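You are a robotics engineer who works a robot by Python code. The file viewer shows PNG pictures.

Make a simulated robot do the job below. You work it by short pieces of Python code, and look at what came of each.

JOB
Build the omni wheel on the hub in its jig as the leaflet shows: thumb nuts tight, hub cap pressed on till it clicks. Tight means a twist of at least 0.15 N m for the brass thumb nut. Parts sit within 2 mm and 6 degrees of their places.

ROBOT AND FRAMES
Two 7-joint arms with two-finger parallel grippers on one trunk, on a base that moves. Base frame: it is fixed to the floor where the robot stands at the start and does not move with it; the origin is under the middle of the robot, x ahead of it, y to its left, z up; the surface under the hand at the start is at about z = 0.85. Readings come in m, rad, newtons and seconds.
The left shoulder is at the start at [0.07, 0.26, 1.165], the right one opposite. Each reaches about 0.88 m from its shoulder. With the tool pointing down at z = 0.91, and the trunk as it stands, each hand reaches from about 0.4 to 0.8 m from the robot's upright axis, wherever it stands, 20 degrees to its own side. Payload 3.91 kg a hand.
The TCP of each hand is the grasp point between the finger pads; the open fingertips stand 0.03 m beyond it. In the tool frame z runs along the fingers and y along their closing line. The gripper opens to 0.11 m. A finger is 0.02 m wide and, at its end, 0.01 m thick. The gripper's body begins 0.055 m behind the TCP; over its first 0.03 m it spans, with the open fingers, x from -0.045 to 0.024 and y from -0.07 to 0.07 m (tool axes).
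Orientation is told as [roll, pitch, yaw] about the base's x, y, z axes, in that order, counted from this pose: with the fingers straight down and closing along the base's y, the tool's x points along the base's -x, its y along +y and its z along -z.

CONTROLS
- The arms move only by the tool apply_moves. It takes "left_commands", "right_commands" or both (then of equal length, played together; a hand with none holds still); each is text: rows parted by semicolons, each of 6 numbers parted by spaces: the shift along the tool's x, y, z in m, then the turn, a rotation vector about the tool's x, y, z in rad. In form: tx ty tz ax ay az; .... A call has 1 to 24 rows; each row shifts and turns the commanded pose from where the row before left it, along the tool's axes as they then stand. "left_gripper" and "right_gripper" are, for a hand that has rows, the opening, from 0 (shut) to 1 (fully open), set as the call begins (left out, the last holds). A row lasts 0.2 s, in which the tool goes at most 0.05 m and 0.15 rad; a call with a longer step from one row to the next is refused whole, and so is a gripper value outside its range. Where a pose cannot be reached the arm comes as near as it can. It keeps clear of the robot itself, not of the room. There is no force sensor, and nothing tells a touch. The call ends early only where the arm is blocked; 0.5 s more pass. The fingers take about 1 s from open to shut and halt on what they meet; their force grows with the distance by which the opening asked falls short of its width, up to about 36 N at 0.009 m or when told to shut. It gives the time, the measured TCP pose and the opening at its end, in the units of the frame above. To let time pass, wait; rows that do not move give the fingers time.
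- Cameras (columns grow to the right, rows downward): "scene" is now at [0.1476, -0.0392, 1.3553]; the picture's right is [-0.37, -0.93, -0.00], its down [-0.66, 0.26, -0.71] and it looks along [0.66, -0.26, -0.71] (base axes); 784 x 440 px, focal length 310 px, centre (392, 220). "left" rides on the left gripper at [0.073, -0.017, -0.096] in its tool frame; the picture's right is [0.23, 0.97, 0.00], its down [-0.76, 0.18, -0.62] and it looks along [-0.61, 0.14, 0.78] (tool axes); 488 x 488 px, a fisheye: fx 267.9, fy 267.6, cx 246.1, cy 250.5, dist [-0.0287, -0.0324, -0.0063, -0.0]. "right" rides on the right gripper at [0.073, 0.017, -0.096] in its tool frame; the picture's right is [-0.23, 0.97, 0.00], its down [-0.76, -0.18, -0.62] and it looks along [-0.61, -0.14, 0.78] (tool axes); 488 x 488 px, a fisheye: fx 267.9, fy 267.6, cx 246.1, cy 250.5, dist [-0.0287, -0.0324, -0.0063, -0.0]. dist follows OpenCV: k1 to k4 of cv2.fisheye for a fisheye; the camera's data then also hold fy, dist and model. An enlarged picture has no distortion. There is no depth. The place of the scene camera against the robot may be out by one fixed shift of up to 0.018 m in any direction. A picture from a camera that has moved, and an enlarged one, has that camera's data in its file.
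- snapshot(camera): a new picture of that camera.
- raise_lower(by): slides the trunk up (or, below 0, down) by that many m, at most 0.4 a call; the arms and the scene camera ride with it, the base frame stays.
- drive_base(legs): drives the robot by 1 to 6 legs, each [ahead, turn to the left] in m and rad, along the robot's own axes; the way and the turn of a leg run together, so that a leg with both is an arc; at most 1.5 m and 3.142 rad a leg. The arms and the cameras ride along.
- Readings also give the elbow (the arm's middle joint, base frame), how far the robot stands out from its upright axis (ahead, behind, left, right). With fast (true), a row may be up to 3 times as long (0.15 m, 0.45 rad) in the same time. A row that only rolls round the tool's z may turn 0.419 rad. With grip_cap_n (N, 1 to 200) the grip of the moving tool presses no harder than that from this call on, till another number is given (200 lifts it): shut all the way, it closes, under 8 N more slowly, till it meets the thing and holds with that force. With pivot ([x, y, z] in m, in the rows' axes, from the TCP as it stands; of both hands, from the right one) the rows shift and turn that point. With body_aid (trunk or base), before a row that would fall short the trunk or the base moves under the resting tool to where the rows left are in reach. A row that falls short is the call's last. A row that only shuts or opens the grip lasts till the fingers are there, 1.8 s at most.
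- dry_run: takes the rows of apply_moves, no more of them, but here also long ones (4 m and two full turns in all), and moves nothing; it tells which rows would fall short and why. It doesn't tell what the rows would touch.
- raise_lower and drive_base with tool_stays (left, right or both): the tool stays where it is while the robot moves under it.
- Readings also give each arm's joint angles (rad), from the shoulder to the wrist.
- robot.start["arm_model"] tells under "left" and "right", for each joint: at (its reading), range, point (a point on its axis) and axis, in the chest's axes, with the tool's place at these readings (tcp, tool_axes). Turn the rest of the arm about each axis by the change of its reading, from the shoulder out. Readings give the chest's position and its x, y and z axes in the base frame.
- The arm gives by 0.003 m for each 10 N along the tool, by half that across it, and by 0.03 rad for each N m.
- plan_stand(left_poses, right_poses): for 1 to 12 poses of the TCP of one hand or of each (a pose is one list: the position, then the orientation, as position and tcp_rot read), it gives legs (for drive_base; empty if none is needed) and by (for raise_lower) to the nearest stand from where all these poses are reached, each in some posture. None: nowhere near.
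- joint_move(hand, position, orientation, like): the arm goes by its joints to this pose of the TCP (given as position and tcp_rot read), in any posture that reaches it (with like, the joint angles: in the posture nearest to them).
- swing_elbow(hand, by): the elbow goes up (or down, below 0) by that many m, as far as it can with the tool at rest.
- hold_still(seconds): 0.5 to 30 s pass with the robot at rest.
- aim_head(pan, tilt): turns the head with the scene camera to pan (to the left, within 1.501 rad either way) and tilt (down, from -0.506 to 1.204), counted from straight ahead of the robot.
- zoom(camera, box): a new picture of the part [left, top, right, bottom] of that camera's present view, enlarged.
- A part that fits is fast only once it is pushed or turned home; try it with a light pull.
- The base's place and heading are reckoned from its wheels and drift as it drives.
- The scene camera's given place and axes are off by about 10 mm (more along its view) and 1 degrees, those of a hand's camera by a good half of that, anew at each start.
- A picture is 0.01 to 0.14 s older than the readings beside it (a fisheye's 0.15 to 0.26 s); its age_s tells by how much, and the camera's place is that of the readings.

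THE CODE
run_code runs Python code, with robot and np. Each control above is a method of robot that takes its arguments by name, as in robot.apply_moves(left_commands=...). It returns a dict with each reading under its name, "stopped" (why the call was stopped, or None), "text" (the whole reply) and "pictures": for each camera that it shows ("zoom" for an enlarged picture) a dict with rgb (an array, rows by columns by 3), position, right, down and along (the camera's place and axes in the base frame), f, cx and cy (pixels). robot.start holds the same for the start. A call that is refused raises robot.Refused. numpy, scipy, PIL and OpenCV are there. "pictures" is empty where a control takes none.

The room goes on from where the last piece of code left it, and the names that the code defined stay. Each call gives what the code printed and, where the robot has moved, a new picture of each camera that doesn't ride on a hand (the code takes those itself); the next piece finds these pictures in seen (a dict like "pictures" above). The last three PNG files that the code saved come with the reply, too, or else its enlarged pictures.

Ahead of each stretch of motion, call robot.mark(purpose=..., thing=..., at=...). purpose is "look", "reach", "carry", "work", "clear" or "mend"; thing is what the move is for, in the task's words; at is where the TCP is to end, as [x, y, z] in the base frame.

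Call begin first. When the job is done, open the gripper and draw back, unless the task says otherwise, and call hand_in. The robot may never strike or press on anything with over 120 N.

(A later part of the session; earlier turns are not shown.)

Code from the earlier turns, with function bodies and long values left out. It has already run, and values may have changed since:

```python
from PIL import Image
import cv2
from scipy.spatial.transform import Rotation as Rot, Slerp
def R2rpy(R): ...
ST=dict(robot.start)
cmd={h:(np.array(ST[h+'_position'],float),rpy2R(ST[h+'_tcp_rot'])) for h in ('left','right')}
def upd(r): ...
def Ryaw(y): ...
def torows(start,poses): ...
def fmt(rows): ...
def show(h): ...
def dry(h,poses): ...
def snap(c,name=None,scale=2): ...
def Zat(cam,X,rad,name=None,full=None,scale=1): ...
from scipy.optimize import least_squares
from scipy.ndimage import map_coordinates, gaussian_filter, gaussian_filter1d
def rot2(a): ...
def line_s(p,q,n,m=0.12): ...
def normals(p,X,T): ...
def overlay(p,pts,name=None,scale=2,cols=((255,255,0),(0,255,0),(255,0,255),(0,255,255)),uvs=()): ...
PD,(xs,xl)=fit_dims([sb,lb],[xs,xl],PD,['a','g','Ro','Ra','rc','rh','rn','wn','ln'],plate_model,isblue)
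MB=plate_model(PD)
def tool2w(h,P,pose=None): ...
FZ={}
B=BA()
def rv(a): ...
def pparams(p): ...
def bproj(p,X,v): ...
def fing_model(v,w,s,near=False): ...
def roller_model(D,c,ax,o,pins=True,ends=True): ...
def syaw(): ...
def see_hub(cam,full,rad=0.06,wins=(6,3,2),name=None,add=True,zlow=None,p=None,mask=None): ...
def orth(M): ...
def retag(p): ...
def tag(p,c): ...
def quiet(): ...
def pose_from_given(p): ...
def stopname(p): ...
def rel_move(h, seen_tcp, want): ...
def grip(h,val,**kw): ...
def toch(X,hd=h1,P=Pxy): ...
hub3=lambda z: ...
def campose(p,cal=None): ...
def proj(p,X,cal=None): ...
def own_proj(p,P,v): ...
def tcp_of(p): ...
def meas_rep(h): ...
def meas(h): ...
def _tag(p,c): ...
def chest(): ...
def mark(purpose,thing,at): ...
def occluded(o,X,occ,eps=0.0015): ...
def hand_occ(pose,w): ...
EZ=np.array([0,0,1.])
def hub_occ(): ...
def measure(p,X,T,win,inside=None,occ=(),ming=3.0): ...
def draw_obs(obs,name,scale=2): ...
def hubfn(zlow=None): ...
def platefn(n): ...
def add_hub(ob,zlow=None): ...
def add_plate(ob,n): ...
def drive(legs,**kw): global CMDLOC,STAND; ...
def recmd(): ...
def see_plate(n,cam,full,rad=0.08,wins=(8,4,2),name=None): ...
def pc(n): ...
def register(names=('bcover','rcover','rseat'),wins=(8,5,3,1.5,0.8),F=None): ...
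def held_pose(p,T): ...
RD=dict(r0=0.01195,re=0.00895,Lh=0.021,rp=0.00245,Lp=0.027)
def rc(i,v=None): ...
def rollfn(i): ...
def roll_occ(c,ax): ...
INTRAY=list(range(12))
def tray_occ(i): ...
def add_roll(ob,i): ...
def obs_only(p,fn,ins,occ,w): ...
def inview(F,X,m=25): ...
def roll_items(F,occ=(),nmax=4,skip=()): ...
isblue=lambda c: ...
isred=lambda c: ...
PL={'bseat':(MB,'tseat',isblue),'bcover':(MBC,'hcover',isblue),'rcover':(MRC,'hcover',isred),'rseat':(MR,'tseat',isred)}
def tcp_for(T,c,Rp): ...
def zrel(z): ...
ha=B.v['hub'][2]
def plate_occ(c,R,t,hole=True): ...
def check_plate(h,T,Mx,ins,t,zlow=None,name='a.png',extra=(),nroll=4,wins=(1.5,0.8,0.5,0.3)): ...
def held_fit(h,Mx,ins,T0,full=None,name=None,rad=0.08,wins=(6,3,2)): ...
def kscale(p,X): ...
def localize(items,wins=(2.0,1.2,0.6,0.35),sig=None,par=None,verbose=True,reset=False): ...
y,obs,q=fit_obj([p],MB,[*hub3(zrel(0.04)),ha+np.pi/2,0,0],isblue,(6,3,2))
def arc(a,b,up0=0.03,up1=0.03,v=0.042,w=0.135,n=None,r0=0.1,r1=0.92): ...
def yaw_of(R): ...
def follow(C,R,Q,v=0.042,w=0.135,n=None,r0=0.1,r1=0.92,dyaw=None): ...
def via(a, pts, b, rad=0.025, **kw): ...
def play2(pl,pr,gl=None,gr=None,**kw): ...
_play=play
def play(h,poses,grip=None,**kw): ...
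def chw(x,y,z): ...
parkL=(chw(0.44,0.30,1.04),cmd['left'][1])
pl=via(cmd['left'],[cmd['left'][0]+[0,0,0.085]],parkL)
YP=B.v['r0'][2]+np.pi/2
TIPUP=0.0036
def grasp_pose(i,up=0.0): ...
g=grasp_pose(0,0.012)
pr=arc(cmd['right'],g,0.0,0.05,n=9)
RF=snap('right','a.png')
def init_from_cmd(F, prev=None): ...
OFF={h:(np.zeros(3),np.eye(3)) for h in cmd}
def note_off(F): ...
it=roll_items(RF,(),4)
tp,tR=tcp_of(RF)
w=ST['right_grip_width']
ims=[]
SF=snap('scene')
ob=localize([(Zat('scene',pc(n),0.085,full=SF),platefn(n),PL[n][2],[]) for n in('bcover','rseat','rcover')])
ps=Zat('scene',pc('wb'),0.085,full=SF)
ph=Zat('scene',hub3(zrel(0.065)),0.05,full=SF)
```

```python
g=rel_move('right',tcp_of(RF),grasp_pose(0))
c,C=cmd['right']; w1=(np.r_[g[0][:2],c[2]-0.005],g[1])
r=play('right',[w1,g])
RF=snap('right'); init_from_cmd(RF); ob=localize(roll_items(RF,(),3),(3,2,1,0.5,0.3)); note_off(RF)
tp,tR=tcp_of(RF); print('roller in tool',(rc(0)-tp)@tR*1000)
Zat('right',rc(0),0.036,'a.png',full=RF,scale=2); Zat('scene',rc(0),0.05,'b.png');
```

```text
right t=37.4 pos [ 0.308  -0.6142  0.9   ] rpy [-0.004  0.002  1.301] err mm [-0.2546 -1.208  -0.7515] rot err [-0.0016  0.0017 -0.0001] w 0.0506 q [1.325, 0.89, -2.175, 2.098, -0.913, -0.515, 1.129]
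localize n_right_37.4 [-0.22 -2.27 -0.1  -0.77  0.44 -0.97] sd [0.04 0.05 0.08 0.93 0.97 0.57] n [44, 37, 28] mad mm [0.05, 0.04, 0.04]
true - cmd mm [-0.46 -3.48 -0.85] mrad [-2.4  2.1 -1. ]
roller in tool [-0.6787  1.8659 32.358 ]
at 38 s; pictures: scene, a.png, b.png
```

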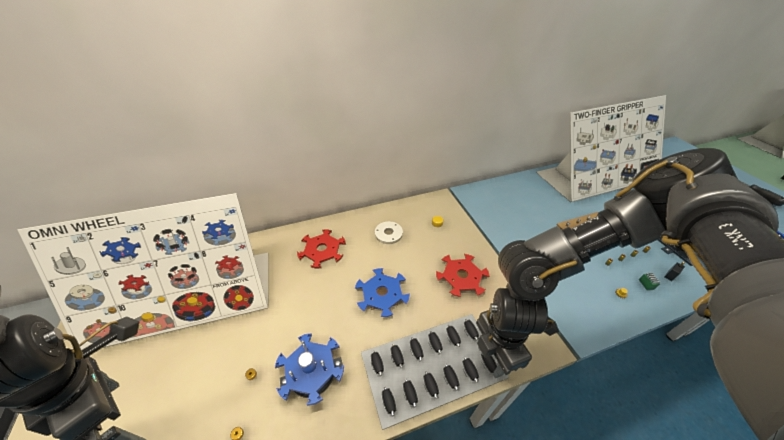

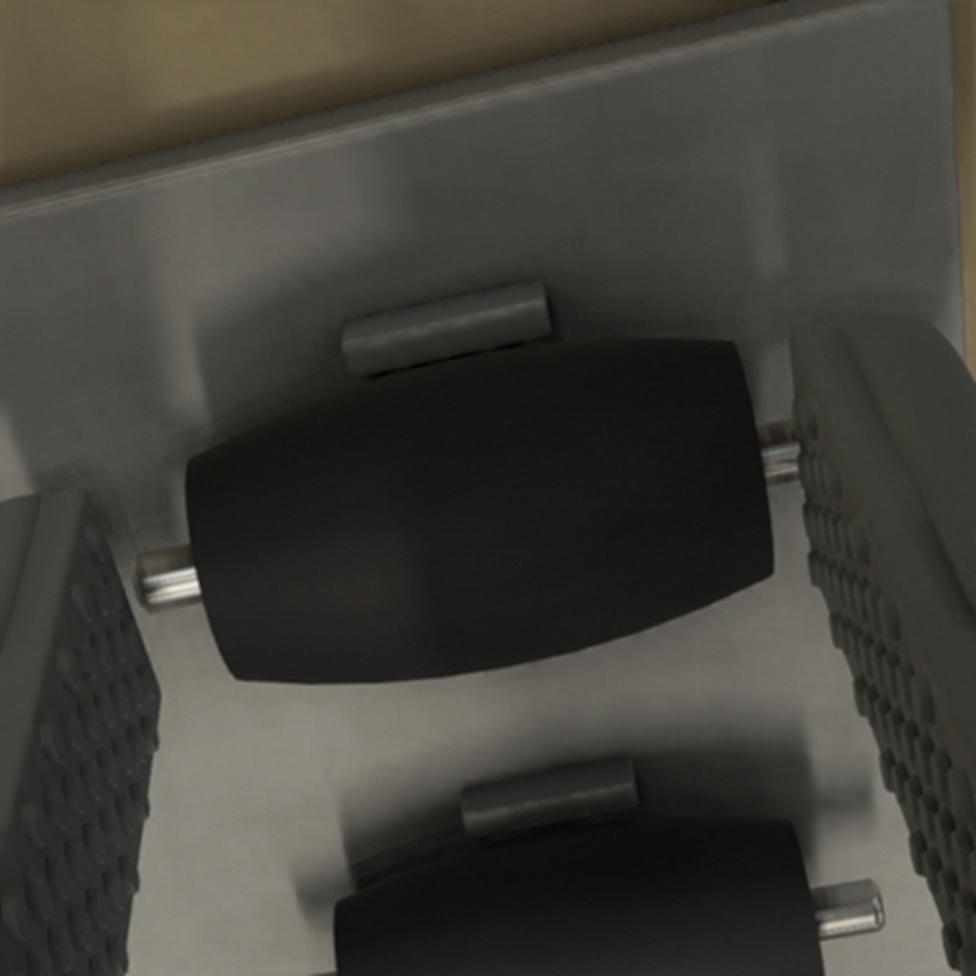

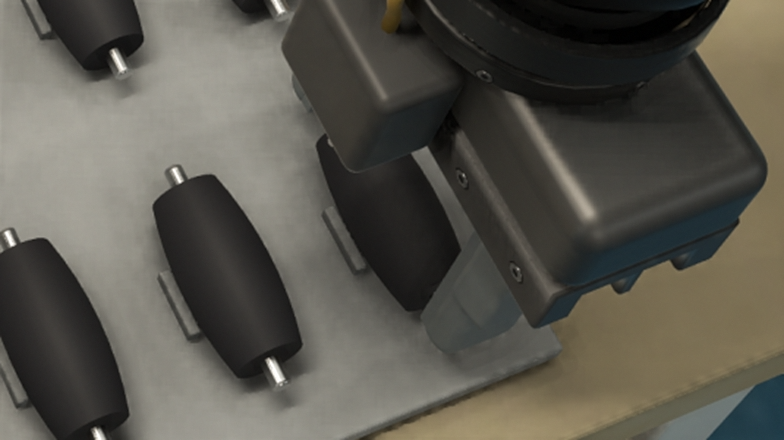

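```python
def look(h,items_fn,wins=(3,2,1,0.5,0.3),name=None,scale=1):
    F=snap(h); init_from_cmd(F); ob=localize(items_fn(F),wins); note_off(F)
    if name: draw_obs(ob,name,scale)
    return F,ob
tp,tR=tcp_of(RF); d=grasp_pose(0)[0]-tp; c,C=cmd['right']
r=play('right',[(c+d,C)])
RF,ob=look('right',lambda F:roll_items(F,(),3)); tp,tR=tcp_of(RF); e=(rc(0)-tp)@tR*1000; print('roller in tool',e)
def held_roller(F,T0=None,name=None):
    tp,tR=tcp_of(F); y0=np.array([0,0,0.0336,0,0]) if T0 is None else np.array(T0)
    p=Zat(F['cam'],tp+tR@y0[:3],0.036,full=F); occ=hand_occ((tp,tR),F['w']+0.001)
    def mk(y,o): return roller_model(RD,tp+tR@y[:3],tR@np.array([y[3],1,y[4]]),o)
    y=y0.copy(); k=kscale(p,mk(y,campose(p)[0])[0])
    for w in(2,1,0.5,0.3):
        o=campose(p)[0]; X,T=mk(y,o); e,nn,ok=measure(p,X,T,w*k,None,occ,2.0)
        s=least_squares(lambda y:np.r_[((proj(p,mk(y,o)[0])-e)*nn).sum(1)[ok],(y-y0)/np.array([.003,.003,.002,.02,.02])*0.5],y,loss='cauchy',f_scale=max(0.5,w*k/4),x_scale=0.001); y=s.x
    print('held roller mm/mrad',np.round(y*1000,2),'n',ok.sum(),'mad mm %.2f'%(1.48*np.median(np.abs(s.fun))/k))
    if name: overlay(p,[mk(y,o)[0][ok]],name)
    return y
if 32.9<e[2]<35.2 and abs(e[1])<2:
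    grip('right',0,grip_cap_n=16)
    RF=snap('right'); init_from_cmd(RF); HR=held_roller(RF,[e[0]/1000,0,e[2]/1000,0,0],'a.png')
else: quiet()
```

```text
right t=38.1 pos [ 0.3066 -0.6136  0.9015] rpy [-0.004  0.002  1.301] err mm [-0.13   -1.6388 -0.4849] rot err [-0.0016  0.0017 -0.0001] w 0.0506 q [1.325, 0.89, -2.175, 2.107, -0.916, -0.52, 1.136]
localize n_right_38.1 [ 0.11 -1.56 -0.75  0.21  0.72 -6.62] sd [0.05 0.06 0.1  1.21 1.11 0.64] n [13, 9, 13] mad mm [0.06, 0.09, 0.12]
true - cmd mm [-0.01 -3.2  -1.24] mrad [-1.4  2.4 -6.7]
roller in tool [ 0.3221  0.4639 33.2115]
right t=39.2 pos [ 0.3069 -0.6138  0.9014] rpy [-0.004  0.002  1.302] err mm [ 0.1708 -1.8377 -0.5849] rot err [-0.0016  0.0017  0.0009] w 0.0413 q [1.325, 0.89, -2.175, 2.105, -0.916, -0.518, 1.133]
held roller mm/mrad [  0.86   0.16  31.38 -87.48 121.56] n 33 mad mm 0.04
at 39 s; pictures: scene, a.png
```

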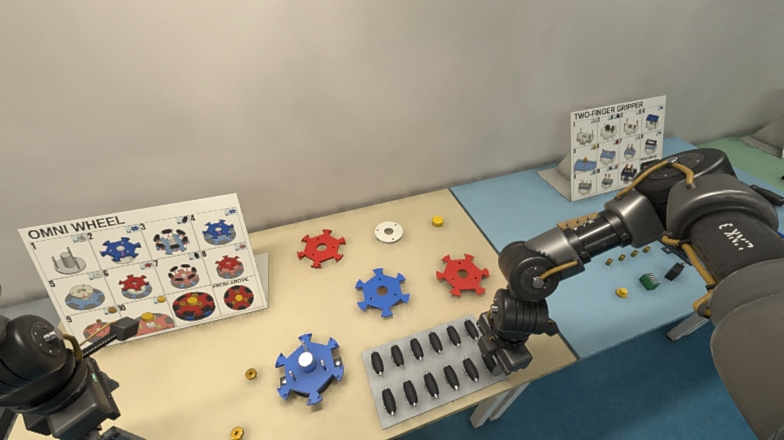

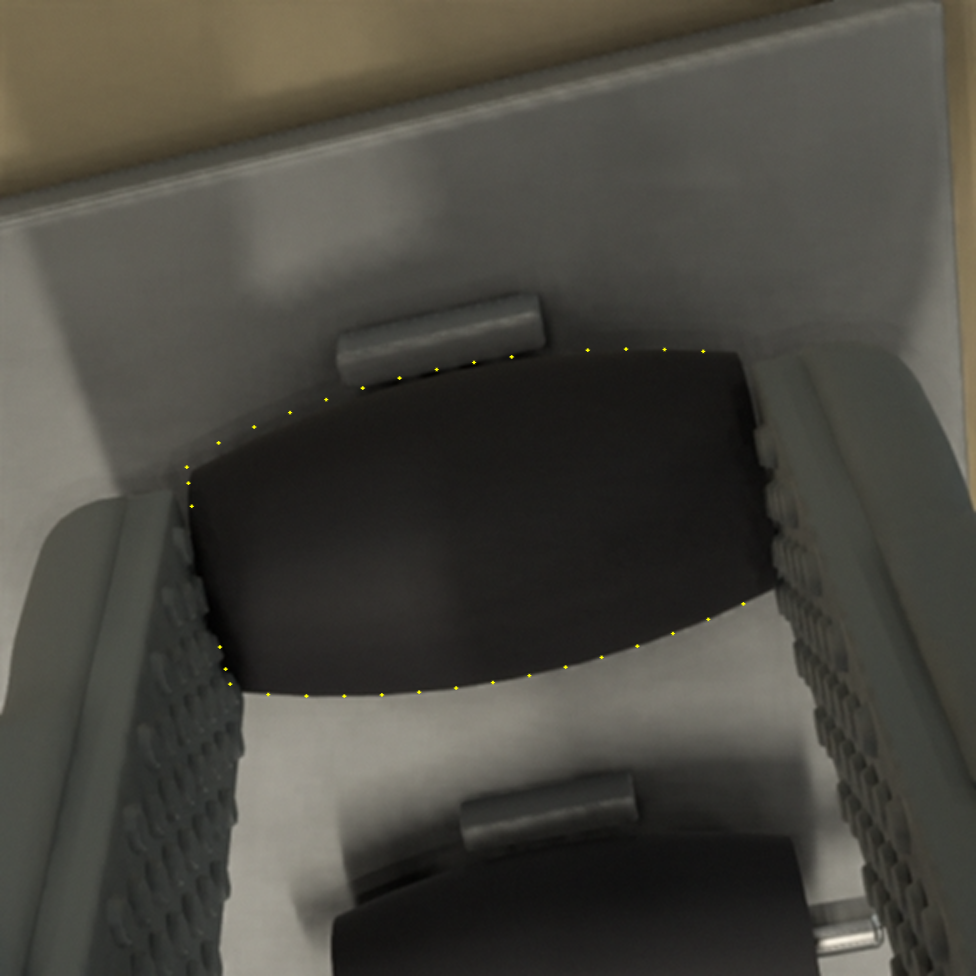

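```python
def limg(p):
    if 'lg' not in p: p['lg']=gaussian_filter(np.log(p['rgb'].astype(np.float32)+12),(0.9,0.9,0))
    return p['lg']
def profiles(p,uv,nn,Wpx,ns):
    s=np.linspace(-Wpx,Wpx,ns); q=uv[:,None,:]+s[None,:,None]*nn[:,None,:]; im=limg(p)
    def sm(q): return np.stack([map_coordinates(im[...,c],[q[...,1].ravel()-.5,q[...,0].ravel()-.5],order=1,mode='nearest') for c in range(3)],-1).reshape(len(uv),ns,3)
    g=np.linalg.norm(sm(q+nn[:,None,:])-sm(q-nn[:,None,:]),axis=2)/np.sqrt(3)
    g=np.maximum(g-gaussian_filter1d(g,max(1,4/(s[1]-s[0])),axis=1),0)   # keep sharp edges only
    return g/(g+0.03)
def cem(blocks,y0,mean,sig,W=5.0,N=600,iters=14,seed=0):
    # blocks: list of (picture, f(y)->uv of the samples, normals, px per mm)
    rg_=np.random.default_rng(seed); ns=int(2*W/0.05)+1; G=[];J=[]
    for p,f,nn,k in blocks:
        uv=f(y0); H,Wd=p['rgb'].shape[:2]; ok=(uv[:,0]>3)&(uv[:,0]<Wd-3)&(uv[:,1]>3)&(uv[:,1]<H-3)
        if ok.sum()==0: continue
        G.append(profiles(p,uv[ok],nn[ok],W*k,ns)); J.append(np.array([((f(y0+1e-5*d)-uv)*nn).sum(1)[ok]/1e-5/k for d in np.eye(len(y0))]).T)
    G=np.vstack(G); J=np.vstack(J); n=len(G); ar=np.arange(n); best=None
    from scipy.ndimage import maximum_filter1d
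    Gs={s_:gaussian_filter1d(G,s_/0.05,axis=1)*np.sqrt(1+(s_/0.12)**2)**0.7 for s_ in(0.5,0.3,0.15,0.08)}
    def score(D,s_):
        idx=np.clip(np.round((D@J.T+W)/0.05).astype(int),0,ns-1)
        return Gs[s_][ar,idx].mean(1)*60-0.5*(((y0+D-mean)/sig)**2).sum(1)
    for rep in range(4):
        m=np.zeros(len(y0)) if rep==0 else rg_.normal(size=len(y0))*sig*0.7; C=np.diag(sig**2)*(1.5 if rep==0 else 0.7)
        for it in range(iters):
            s_=(0.5,0.3,0.15,0.08)[min(3,it//3)]; D=rg_.multivariate_normal(m,C,N); sc=score(D,s_); el=D[np.argsort(-sc)[:N//12]]
            C=np.cov(el.T)*1.3+np.diag(sig**2)*1e-4; m=el.mean(0)
        sc=score(m[None],0.08)[0]
        if best is None or sc>best[0]: best=(sc,m)
    return y0+best[1],best[0]/60
_localize=localize
SG0=np.array([.0015]*3+[.003,.003,.005])
def localize(items,wins=(0.5,0.3),par=None,W=5.0,sig0=None,verbose=True):
    p0=items[0][0]; pparams(p0); par=par or p0['nn']; bl=[]
    for p,fn,ins,occ in items:
        o,Rc=campose(p); X,T=fn(o); oc=list(occ)+(hand_occ(tcp_of(p),p['w']) if p['cam']!='scene' else [])
        vis=((X-o)@Rc[:,2]>0.02)&~occluded(o,X,oc); X=X[vis]
        if len(X)<3: continue
        uv,nn=normals(p,X,T[vis])
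        def f(y,p=p,X=X):
            v=dict(B.v); v[par]=y; return bproj(p,X,v)
        bl.append((p,f,nn,kscale(p,X)))
    sg=np.array(sig0) if sig0 is not None else (SG0 if len(B.v[par])==6 else np.array([.004,.004,.006]))
    y,sc=cem(bl,B.v[par].copy(),B.v[par].copy(),sg,W); B.v[par]=y
    if verbose: print('search score %.2f'%sc,end='; ')
    return _localize(items,wins,sig=(np.maximum(B.pri[par][1],sg)),par=par,verbose=verbose)
def gfit2(pics,mk,y0,sig,occ=(),W=4.0,wins=(0.5,0.3),inside=None,ming=2.0,name=None,scale=2):
    y0=np.array(y0,float); sig=np.array(sig,float); bl=[]
    occs=[list(occ)+(hand_occ(tcp_of(p),p['w']+0.001) if p['cam']!='scene' else []) for p in pics]
    for p,oc in zip(pics,occs):
        o=campose(p)[0]; X,T=mk(y0,o); vis=~occluded(o,X,oc); uv,nn=normals(p,X[vis],T[vis])
        bl.append((p,(lambda y,p=p,o=o,vis=vis:proj(p,mk(y,o)[0][vis])),nn,kscale(p,X)))
    y,sc=cem(bl,y0,y0,sig,W)
    for w in wins:
        obs=[]
        for p,oc in zip(pics,occs):
            o=campose(p)[0]; X,T=mk(y,o); k=kscale(p,X); obs.append((p,o,*measure(p,X,T,max(1.5,w*k),inside,oc,ming),k))
        def res(y): return np.concatenate([((proj(p,mk(y,o)[0])-e)*nn).sum(1)[ok]/max(0.4,0.08*k) for p,o,e,nn,ok,k in obs])
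        for it in range(6):
            r=res(y); J=np.array([(res(y+1e-6*d)-r)/1e-6 for d in np.eye(len(y))]).T; wt=1/(1+r*r)/max(1,len(r)/60)
            H=J.T@(J*wt[:,None])+np.diag(1/sig**2); y=y-np.linalg.solve(H,J.T@(wt*r)+(y-y0)/sig**2)
    q=dict(score=round(float(sc),2),n=[int(o_[4].sum()) for o_ in obs],mad=round(float(1.48*np.median(np.abs(r))*0.08),3),sd=np.round(np.sqrt(np.diag(np.linalg.inv(H)))*1000,2).tolist())
    if name: draw_obs([(p,mk(y,o)[0],e,nn,ok,k) for p,o,e,nn,ok,k in obs],name,scale)
    return y,q
def held_roller(F,T0=None,name=None,sig=(.0015,.0003,.001,.004,.004)):
    tp,tR=tcp_of(F); y0=np.array([0,0,0.0336,0,0]) if T0 is None else np.array(T0)
    p=Zat(F['cam'],tp+tR@y0[:3],0.032,full=F)
    y,q=gfit2([p],lambda y,o:roller_model(RD,tp+tR@y[:3],tR@np.array([y[3],1,y[4]]),o),y0,sig,name=name)
    print('held roller mm/mrad',np.round(y*1000,2),q); return y
def look(h,items_fn,name=None,scale=1):
    F=snap(h); init_from_cmd(F); ob=localize(items_fn(F)); note_off(F)
    if name: draw_obs(ob,name,scale)
    return F,ob
OFF['right']=(np.array([-0.3,-3.4,-0.8])/1000,np.eye(3))
RF,ob=look('right',lambda F:roll_items(F,(),3,skip=(0,)),'b.png'); tp,tR=tcp_of(RF); print('tray place in tool',(rc(0)-tp)@tR*1000)
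HR=held_roller(RF,None,'a.png')
```

```text
search score 0.70; localize n_right_39.2 [-1.47 -1.51 -0.82 -3.35  0.53  0.7 ] sd [0.08 0.11 0.13 1.75 1.85 1.08] n [43, 25] mad mm [0.04, 0.02]
true - cmd mm [-1.29 -3.35 -1.4 ] mrad [-5.   2.2  1.6]
tray place in tool [-0.2754 -0.6893 33.0511]
held roller mm/mrad [-0.58  0.04 33.42 -1.18 -1.19] {'score': 0.82, 'n': [28], 'mad': 0.03, 'sd': [0.1, 0.09, 0.17, 2.37, 3.56]}
at 39 s; pictures: b.png, a.png
```

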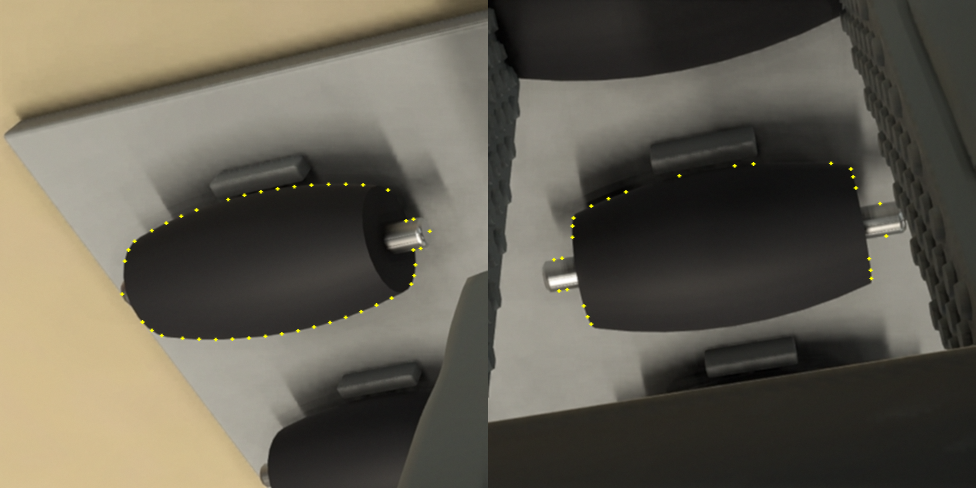

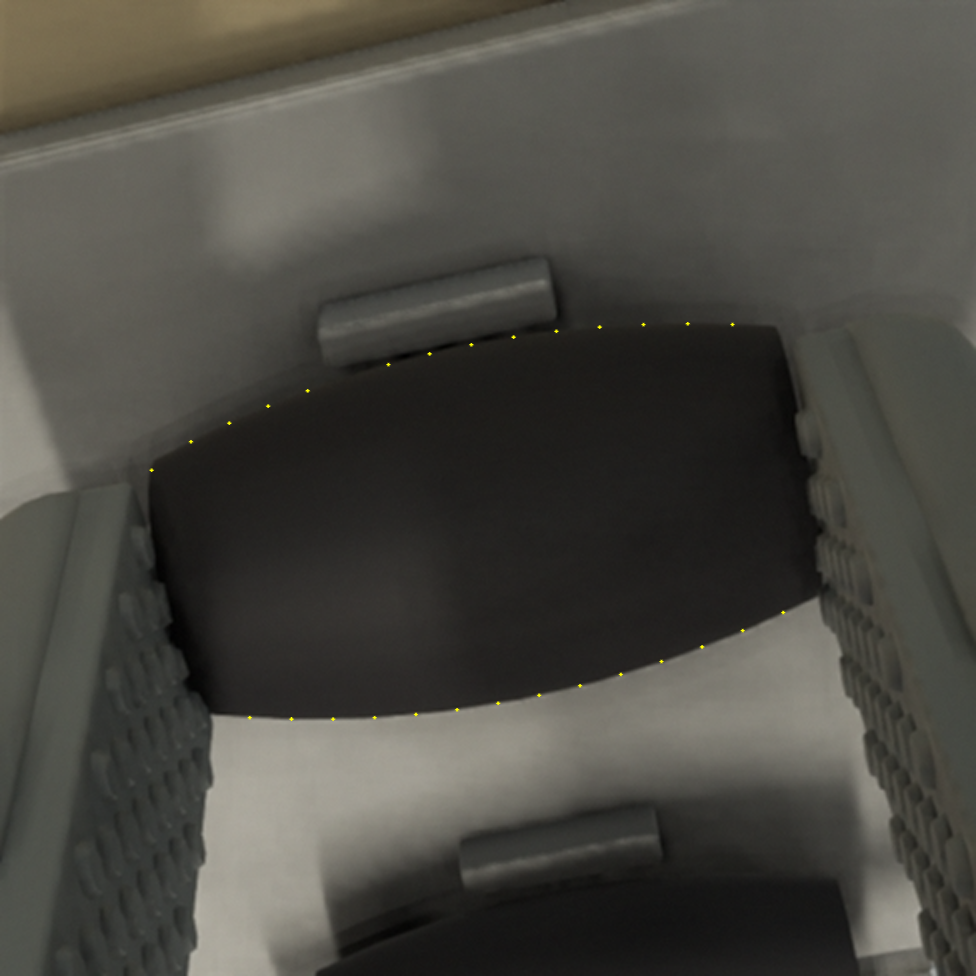

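```python
NOTCH=0.0054
SEATED=[]   # (centre, axis) of rollers on the wheel
def seat(n,k):
    x=B.v[n]; a=x[2]+k*np.pi/3; return pc(n)+0.063*np.array([np.cos(a),np.sin(a),0])+[0,0,0.0025-NOTCH],a
def hand_yaw(a,ref=None):
    ref=YP if ref is None else ref; return (a-ref+np.pi/2)%np.pi-np.pi/2+ref
def seat_pose(n,k,HR,up=0.0,psi=None,R=None):
    c,a=seat(n,k); psi=hand_yaw(a) if psi is None else psi; R=Ryaw(psi+HR[3]*0) if R is None else R
    return c+[0,0,up]-R@HR[:3],R
def wheel_occ(): return hub_occ()+sum([roll_occ(c,ax) for c,ax in SEATED],[])
def held_occ(F,HR):
    tp,tR=tcp_of(F); return [('cyl',tp+tR@HR[:3],tR[:,1],0.0125,0.0215)]
def plate_items(F,n,occ=(),rad=0.08): return [(Zat(F['cam'],pc(n),rad,full=F),platefn(n),PL[n][2],wheel_occ()+list(occ))]
def with_off(pose,off): return pose[0]-off[0],off[1].T@pose[1]
def seat_err(F,n,k,HR):
    tp,tR=tcp_of(F); c,a=seat(n,k); d=(tp+tR@HR[:3]-c)@rot2(a); ax=tR[:,1]; ax=ax@rot2(a); ax*=np.sign(ax[1])
    print('roller - seat: radial %.2f axial %.2f up %.2f mm; yaw %.1f tilt %.1f mrad'%(*(d*1000),-ax[0]*1000,ax[2]*1000)); return d
INTRAY.remove(0)
k=3
hov=seat_pose('wb',k,HR,0.018); tgt=with_off(hov,(np.array([-0.0003,-0.002,-0.0005]),np.eye(3)))
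c=cmd['right'][0]; zc=0.962
path=via(cmd['right'],[np.r_[c[:2],zc-0.01],np.r_[tgt[0][:2],zc+0.008]],tgt)
print(np.array([p for p,R in path]))
_=dry('right',path+[seat_pose('wb',k,HR)])
for kk in range(6): print(kk,np.degrees(seat('wb',kk)[1])%360,end=' '); _=dry('right',[(seat_pose('wb',k,HR,0.07)),seat_pose('wb',kk,HR,0.07),seat_pose('wb',kk,HR)])
quiet()
```

```text
[[ 0.3067 -0.6119  0.9206]
 [ 0.3096 -0.6078  0.9418]
 [ 0.3245 -0.5868  0.9533]
 [ 0.3455 -0.5571  0.9557]
 [ 0.3702 -0.5222  0.958 ]
 [ 0.3972 -0.4841  0.9605]
 [ 0.4241 -0.4461  0.9631]
 [ 0.4489 -0.4111  0.9654]
 [ 0.4699 -0.3814  0.9674]
 [ 0.4865 -0.3579  0.9686]
 [ 0.4968 -0.3434  0.9574]
 [ 0.4976 -0.3422  0.9389]]
every row is in reach
0 74.56151896811424 every row is in reach
1 134.56151896811426 every row is in reach
2 194.56151896811423 every row is in reach
3 254.56151896811423 every row is in reach
4 314.5615189681142 every row is in reach
5 14.561518968114285 every row is in reach
at 39 s; pictures: scene, q.png
```

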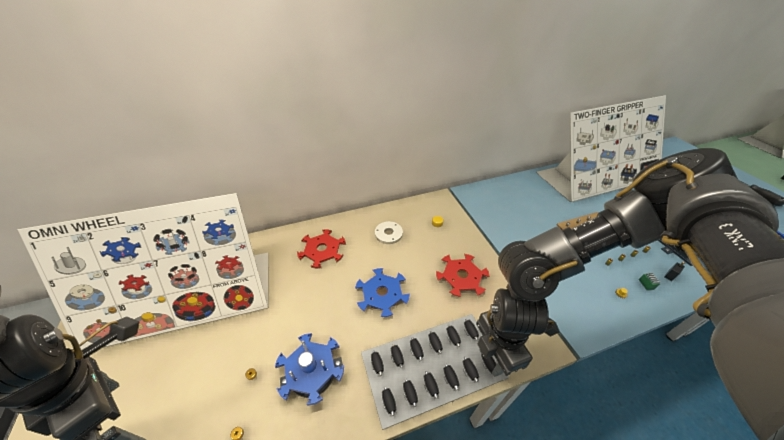

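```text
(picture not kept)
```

```python
mark('carry','roller 1 to the blue plate',seat_pose('wb',k,HR)[0])
r=play('right',path)
RF=snap('right'); init_from_cmd(RF); HR=held_roller(RF,HR)
ob=localize(plate_items(RF,'wb',held_occ(RF,HR))); note_off(RF); draw_obs(ob,'a.png'); add_plate(ob[0],'wb')
d=seat_err(RF,'wb',k,HR)
```

```text
right t=42.3 pos [ 0.4967 -0.3411  0.94  ] rpy [ 0.    -0.004  1.302] err mm [-0.9626  1.1187  1.0914] rot err [ 0.0039 -0.0011  0.0043] w 0.0412 q [1.431, 0.026, -2.007, 1.564, -1.126, -0.138, 1.585]
held roller mm/mrad [-0.52 -0.04 33.5  -0.73 -1.21] {'score': 0.89, 'n': [29], 'mad': 0.053, 'sd': [0.09, 0.08, 0.17, 2.39, 3.56]}
search score 0.71; localize n_right_42.3 [-1.   -2.28  2.    0.13  2.18 -1.54] sd [0.14 0.1  0.18 2.36 1.59 1.72] n [52] mad mm [0.08]
true - cmd mm [-1.95 -1.17  3.09] mrad [4.  1.1 2.7]
roller - seat: radial -0.43 axial -1.81 up 21.51 mm; yaw 2.7 tilt -2.1 mrad
at 42 s; pictures: scene, a.png
```

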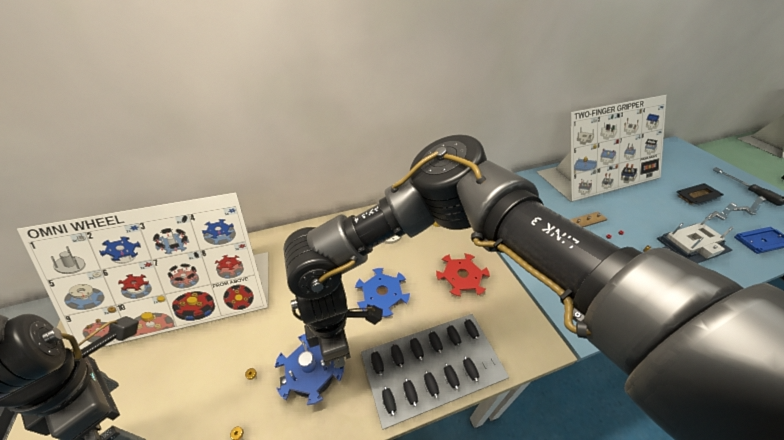

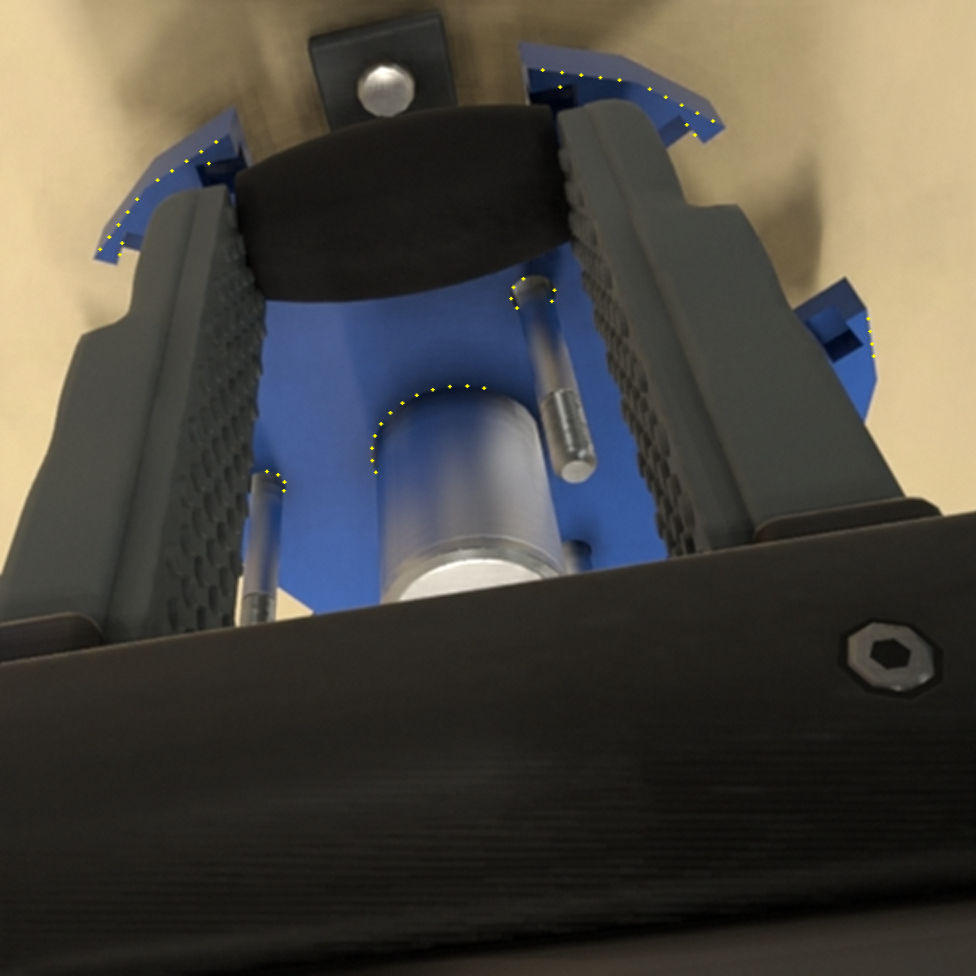

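```python
B.blocks.pop(list(B.blocks)[-1])
def plate_poly(D=PD):
    a,g=D['a'],D['g']; xo=np.sqrt(D['Ro']**2-g*g); apex=D['Ra']*np.array([np.cos(np.pi/6),np.sin(np.pi/6),0]); L=[]
    for k in range(6): L+=[rot2(k*np.pi/3)@np.array(q,float) for q in([xo,-g,0],[a,-g,0],[a,g,0],[xo,g,0],apex)]
    return np.array(L)
POLY=plate_poly()
from matplotlib.path import Path as MPath
_pp=MPath(POLY[:,:2]*0.997)
def plate_sides(ol,t,step=0.0025):
    # lower edges and upright corners that a camera at ol (plate frame, top at z=0) sees
    P=[];T=[]; n=len(POLY); face=[]
    for i in range(n):
        p,q=POLY[i],POLY[(i+1)%n]; d=(q-p)/np.linalg.norm(q-p); N=np.array([d[1],-d[0],0]); v=ol-(p+q)/2; face.append(N@v/np.linalg.norm(v)>0.15)
        if face[-1]: a=line_s(p-[0,0,t],q-[0,0,t],max(2,int(np.linalg.norm(q-p)/step)),0.1); P.append(a[0]);T.append(a[1])
    for i in range(n):
        if (face[i] or face[i-1]) and i%5!=4 and t>0.006: a=line_s(POLY[i],POLY[i]-[0,0,t],3,0.25); P.append(a[0]);T.append(a[1])
    if not P: return np.zeros((0,3)),np.zeros((0,3))
    P=np.vstack(P);T=np.vstack(T); D=ol-P; vis=np.ones(len(P),bool)
    for f in(0.35,0.7,1.0):
        Q=P+D*(f*(-P[:,2])/D[:,2])[:,None]; out=Q[:,:2]+0.0004*D[:,:2]/np.linalg.norm(D[:,:2],axis=1)[:,None]; vis&=~_pp.contains_points(out)
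    return P[vis],T[vis]
THK={'wb':0.010,'rseat':0.010,'bcover':0.004,'rcover':0.004}
def sidefn(n):
    def fn(o):
        R=rot2(B.v[n][2]); c=pc(n); P,T=plate_sides((o-c)@R,THK[n]); return P@R.T+c,T@R.T
    return fn
def rimfn(n):   # top outline without the holes
    def fn(o):
        X,T=platefn(n)(o); return X[:-62],T[:-62]
    return fn
def plate_items(F,n,occ=(),rad=0.08,hub=0.062,at=None):
    p=Zat(F['cam'],pc(n) if at is None else at,rad,full=F); oc=wheel_occ()+list(occ)
    it=[(p,rimfn(n),PL[n][2],oc),(p,sidefn(n),None,oc)]
    if hub: it.append((p,hubfn(hub),None,oc))
    return it
def draw_obs(obs,name,scale=2):
    G={}
    for p,X,e,nn,ok,k in obs: G.setdefault(id(p),(p,[]))[1].append(X[ok])
    ims=[overlay(p,L,scale=scale) for p,L in G.values()]; H=max(i.shape[0] for i in ims)
    Image.fromarray(np.hstack([np.pad(i,((0,H-i.shape[0]),(0,0),(0,0))) for i in ims])).save(name)
init_from_cmd(RF); ob=localize(plate_items(RF,'wb',held_occ(RF,HR),0.07,at=seat('wb',k)[0]*0.7+0.3*pc('wb'))); note_off(RF); draw_obs(ob,'a.png')
d=seat_err(RF,'wb',k,HR)
SF=snap('scene'); tp,tR=tcp_of(RF); ho=hand_occ((tp,tR),0.042)+[('cyl',tp+[0,0,0.2],EZ,0.05,0.1)]
ob=localize(plate_items(SF,'wb',held_occ(RF,HR)+ho))
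ps=Zat('scene',tp+tR@HR[:3],0.04,full=SF)
y,q=gfit2([ps],lambda y,o:roller_model(RD,tp+tR@HR[:3]+y,tR[:,1],o),[0,0,0],[.001,.001,.001],occ=ho+hub_occ(),name='b.png'); print('scene says shift',y*1000,q)
```

```text
Traceback (most recent call last):
  File "code57", line 8, in <module>
    from matplotlib.path import Path as MPath
ModuleNotFoundError: No module named 'matplotlib'
at 42 s; pictures: none, as the robot has not moved
```

```python
_pp=(POLY[:,:2]*1000).astype(np.float32)
def inpoly(Q): return np.array([cv2.pointPolygonTest(_pp,(float(x*1000),float(y*1000)),False)>0 for x,y in Q])
def plate_sides(ol,t,step=0.0025):
    P=[];T=[]; n=len(POLY); face=[]
    for i in range(n):
        p,q=POLY[i],POLY[(i+1)%n]; d=(q-p)/np.linalg.norm(q-p); N=np.array([d[1],-d[0],0]); v=ol-(p+q)/2; face.append(N@v/np.linalg.norm(v)>0.15)
        if face[-1]: a=line_s(p-[0,0,t],q-[0,0,t],max(2,int(np.linalg.norm(q-p)/step)),0.1); P.append(a[0]);T.append(a[1])
    for i in range(n):
        if (face[i] or face[i-1]) and i%5!=4 and t>0.006: a=line_s(POLY[i],POLY[i]-[0,0,t],3,0.25); P.append(a[0]);T.append(a[1])
    P=np.vstack(P);T=np.vstack(T); D=ol-P; vis=np.ones(len(P),bool)
    for f in(0.35,0.7,1.0):
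        Q=P+D*(f*(-P[:,2])/D[:,2])[:,None]; vis&=~inpoly(Q[:,:2]+0.0002*D[:,:2]/np.linalg.norm(D[:,:2],axis=1)[:,None])
    return P[vis],T[vis]
THK={'wb':0.010,'rseat':0.010,'bcover':0.004,'rcover':0.004}
def sidefn(n):
    def fn(o):
        R=rot2(B.v[n][2]); c=pc(n); P,T=plate_sides((o-c)@R,THK[n]); return P@R.T+c,T@R.T
    return fn
def rimfn(n):
    def fn(o):
        X,T=platefn(n)(o); return X[:-62],T[:-62]
    return fn
def plate_items(F,n,occ=(),rad=0.08,hub=0.062,at=None):
    p=Zat(F['cam'],pc(n) if at is None else at,rad,full=F); oc=wheel_occ()+list(occ)
    it=[(p,rimfn(n),PL[n][2],oc),(p,sidefn(n),None,oc)]
    if hub: it.append((p,hubfn(hub),None,oc))
    return it
def draw_obs(obs,name,scale=2):
    G={}
    for p,X,e,nn,ok,k in obs: G.setdefault(id(p),(p,[]))[1].append(X[ok])
    ims=[overlay(p,L,scale=scale) for p,L in G.values()]; H=max(i.shape[0] for i in ims)
    Image.fromarray(np.hstack([np.pad(i,((0,H-i.shape[0]),(0,0),(0,0))) for i in ims])).save(name)
init_from_cmd(RF); ob=localize(plate_items(RF,'wb',held_occ(RF,HR),0.07,at=seat('wb',k)[0]*0.7+0.3*pc('wb'))); note_off(RF); draw_obs(ob,'a.png')
d=seat_err(RF,'wb',k,HR)
SF=snap('scene'); tp,tR=tcp_of(RF); ho=hand_occ((tp,tR),0.042)+[('cyl',tp+[0,0,0.2],EZ,0.05,0.1)]
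ob=localize(plate_items(SF,'wb',held_occ(RF,HR)+ho))
ps=Zat('scene',tp+tR@HR[:3],0.04,full=SF)
y,q=gfit2([ps],lambda y,o:roller_model(RD,tp+tR@HR[:3]+y,tR[:,1],o),[0,0,0],[.001,.001,.001],occ=ho+hub_occ(),name='b.png'); print('scene says shift',y*1000,q)
```

```text
search score 0.87; localize n_right_42.3 [-0.84 -2.26  2.13 -0.86  4.27 -1.14] sd [0.07 0.13 0.12 2.14 1.19 0.98] n [30, 34, 28] mad mm [0.07, 0.06, 0.09]
true - cmd mm [-1.79 -1.14  3.23] mrad [3.  3.2 3.1]
roller - seat: radial -0.44 axial -1.73 up 21.65 mm; yaw 3.1 tilt -3.9 mrad
search score 0.92; localize n_scene_42.3 [-0.16  0.67  0.01 -0.65 -0.14  0.37] sd [0.8  0.9  0.65 1.21 1.25 0.79] n [164, 87, 67] mad mm [0.06, 0.09, 0.11]
Traceback (most recent call last):
  File "code58", line 39, in <module>
    y,q=gfit2([ps],lambda y,o:roller_model(RD,tp+tR@HR[:3]+y,tR[:,1],o),[0,0,0],[.001,.001,.001],occ=ho+hub_occ(),name='b.png'); print('scene says shift',y*1000,q)
        ~~~~~^^^^^^^^^^^^^^^^^^^^^^^^^^^^^^^^^^^^^^^^^^^^^^^^^^^^^^^^^^^^^^^^^^^^^^^^^^^^^^^^^^^^^^^^^^^^^^^^^^^^^^^^^^^^^^^^^^
  File "code54", line 54, in gfit2
    y,sc=cem(bl,y0,y0,sig,W)
         ~~~^^^^^^^^^^^^^^^^
  File "code54", line 18, in cem
    G=np.vstack(G); J=np.vstack(J); n=len(G); ar=np.arange(n); best=None
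ValueError: need at least one array to concatenate
at 42 s; pictures: a.png
```

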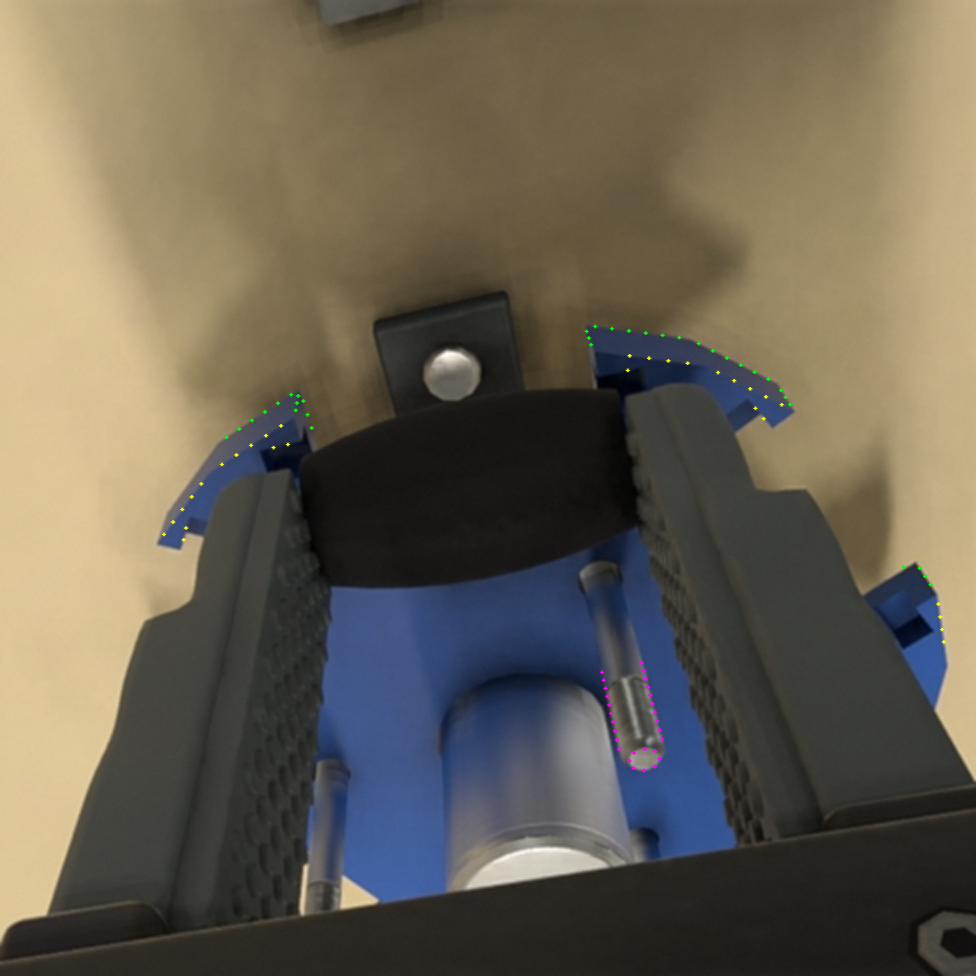

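```python
def seat_look(n,k,name='a.png',hub=0.062):
    global RF,HR
    RF=snap('right'); init_from_cmd(RF); HR=held_roller(RF,HR)
    ob=localize(plate_items(RF,n,held_occ(RF,HR),0.07,hub=hub,at=seat(n,k)[0]*0.7+0.3*pc(n))); note_off(RF)
    if name: draw_obs(ob,name)
    return seat_err(RF,n,k,HR)
def shift_to(n,k,d,up,rows=2):
    a=seat(n,k)[1]; c,C=cmd['right']; lat=-rot2(a)@np.array([d[0],d[1],0]); dz=up-d[2]
    return [(c+lat+[0,0,dz*(i+1)/rows],C) for i in range(rows)]
r=play('right',shift_to('wb',k,d,0.0138))
d=seat_look('wb',k)
```

```text
right t=43.1 pos [ 0.4974 -0.3422  0.9314] rpy [ 0.    -0.004  1.302] err mm [-1.8064  0.908   0.3401] rot err [ 0.0039 -0.0011  0.0043] w 0.0412 q [1.417, 0.023, -2.014, 1.541, -1.115, -0.141, 1.567]
held roller mm/mrad [-0.57 -0.06 33.58 -0.8  -1.6 ] {'score': 0.89, 'n': [29], 'mad': 0.033, 'sd': [0.09, 0.08, 0.17, 2.39, 3.56]}
search score 0.89; localize n_right_43.1 [-0.43 -1.22  3.79 -0.14  1.15 -0.44] sd [0.06 0.12 0.16 2.3  1.26 0.97] n [21, 39, 20] mad mm [0.03, 0.04, 0.05]
true - cmd mm [-2.23 -0.31  4.13] mrad [3.7 0.1 3.8]
roller - seat: radial -0.78 axial -0.53 up 14.64 mm; yaw 3.8 tilt -1.1 mrad
at 43 s; pictures: scene, a.png
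```

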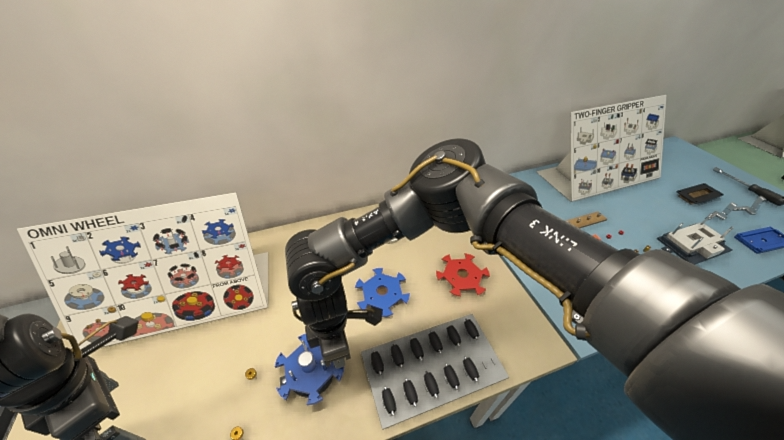

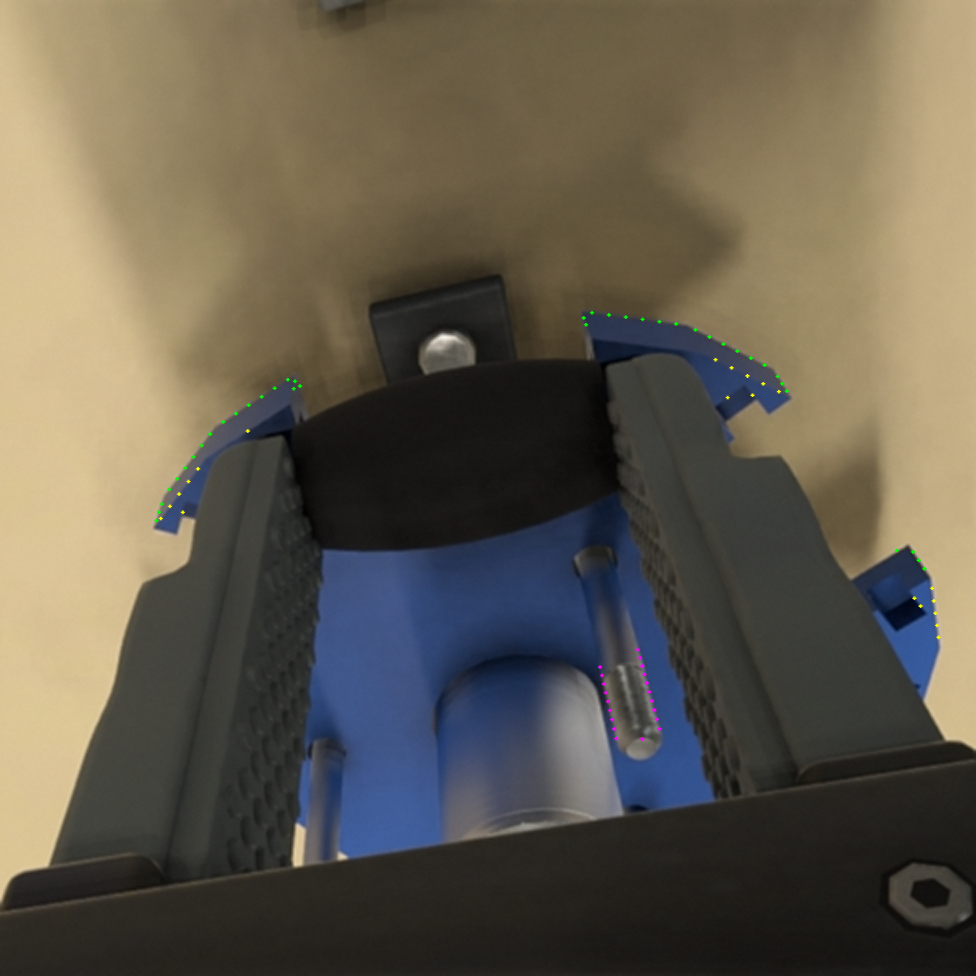

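```python
SF=snap('scene'); tp,tR=tcp_of(RF); ho=hand_occ((tp,tR),0.042)+[('cyl',tp+[0,0,0.2],EZ,0.05,0.1)]
ob=localize(plate_items(SF,'wb',held_occ(RF,HR)+ho))
ps=Zat('scene',tp+tR@[0,0.01,0.02],0.035,full=SF)
def fbox(w):
    L=[]
    for s in(1,-1):
        y=s*(w/2+0.0011)
        for x in(0.01,-0.01): L.append(line_s([x,y,-0.01],[x,y,0.03],17,0)[0])
        L.append(line_s([0.01,y,0.03],[-0.01,y,0.03],9,0)[0])
    return np.vstack(L)
overlay(ps,[tool2w(None,fbox(0.0412),(tp,tR)),roller_model(RD,tp+tR@HR[:3],tR[:,1],campose(ps)[0])[0],platefn('wb')(None)[0]],'a.png')
o=campose(RF)[0]
pz=Zat('right',hub3(zrel(0.065))+[-0.01,-0.025,0],0.03,full=RF); overlay(pz,[hubfn(0.045)(o)[0],platefn('wb')(None)[0]],'b.png')
ims=[]
for s in(1,-1):
    pz=Zat('right',seat('wb',k)[0]+rot2(seat('wb',k)[1])@[0,s*0.033,0],0.022,full=RF); ims.append(overlay(pz,[platefn('wb')(None)[0],sidefn('wb')(o)[0]]))
Image.fromarray(np.hstack(ims)).save('c.png')
```

```text
search score 0.92; localize n_scene_43.1 [-0.26  0.41 -0.01 -0.68 -0.11  0.2 ] sd [0.78 0.89 0.63 1.2  1.21 0.78] n [160, 85, 64] mad mm [0.06, 0.07, 0.08]
at 43 s; pictures: a.png, b.png, c.png
```

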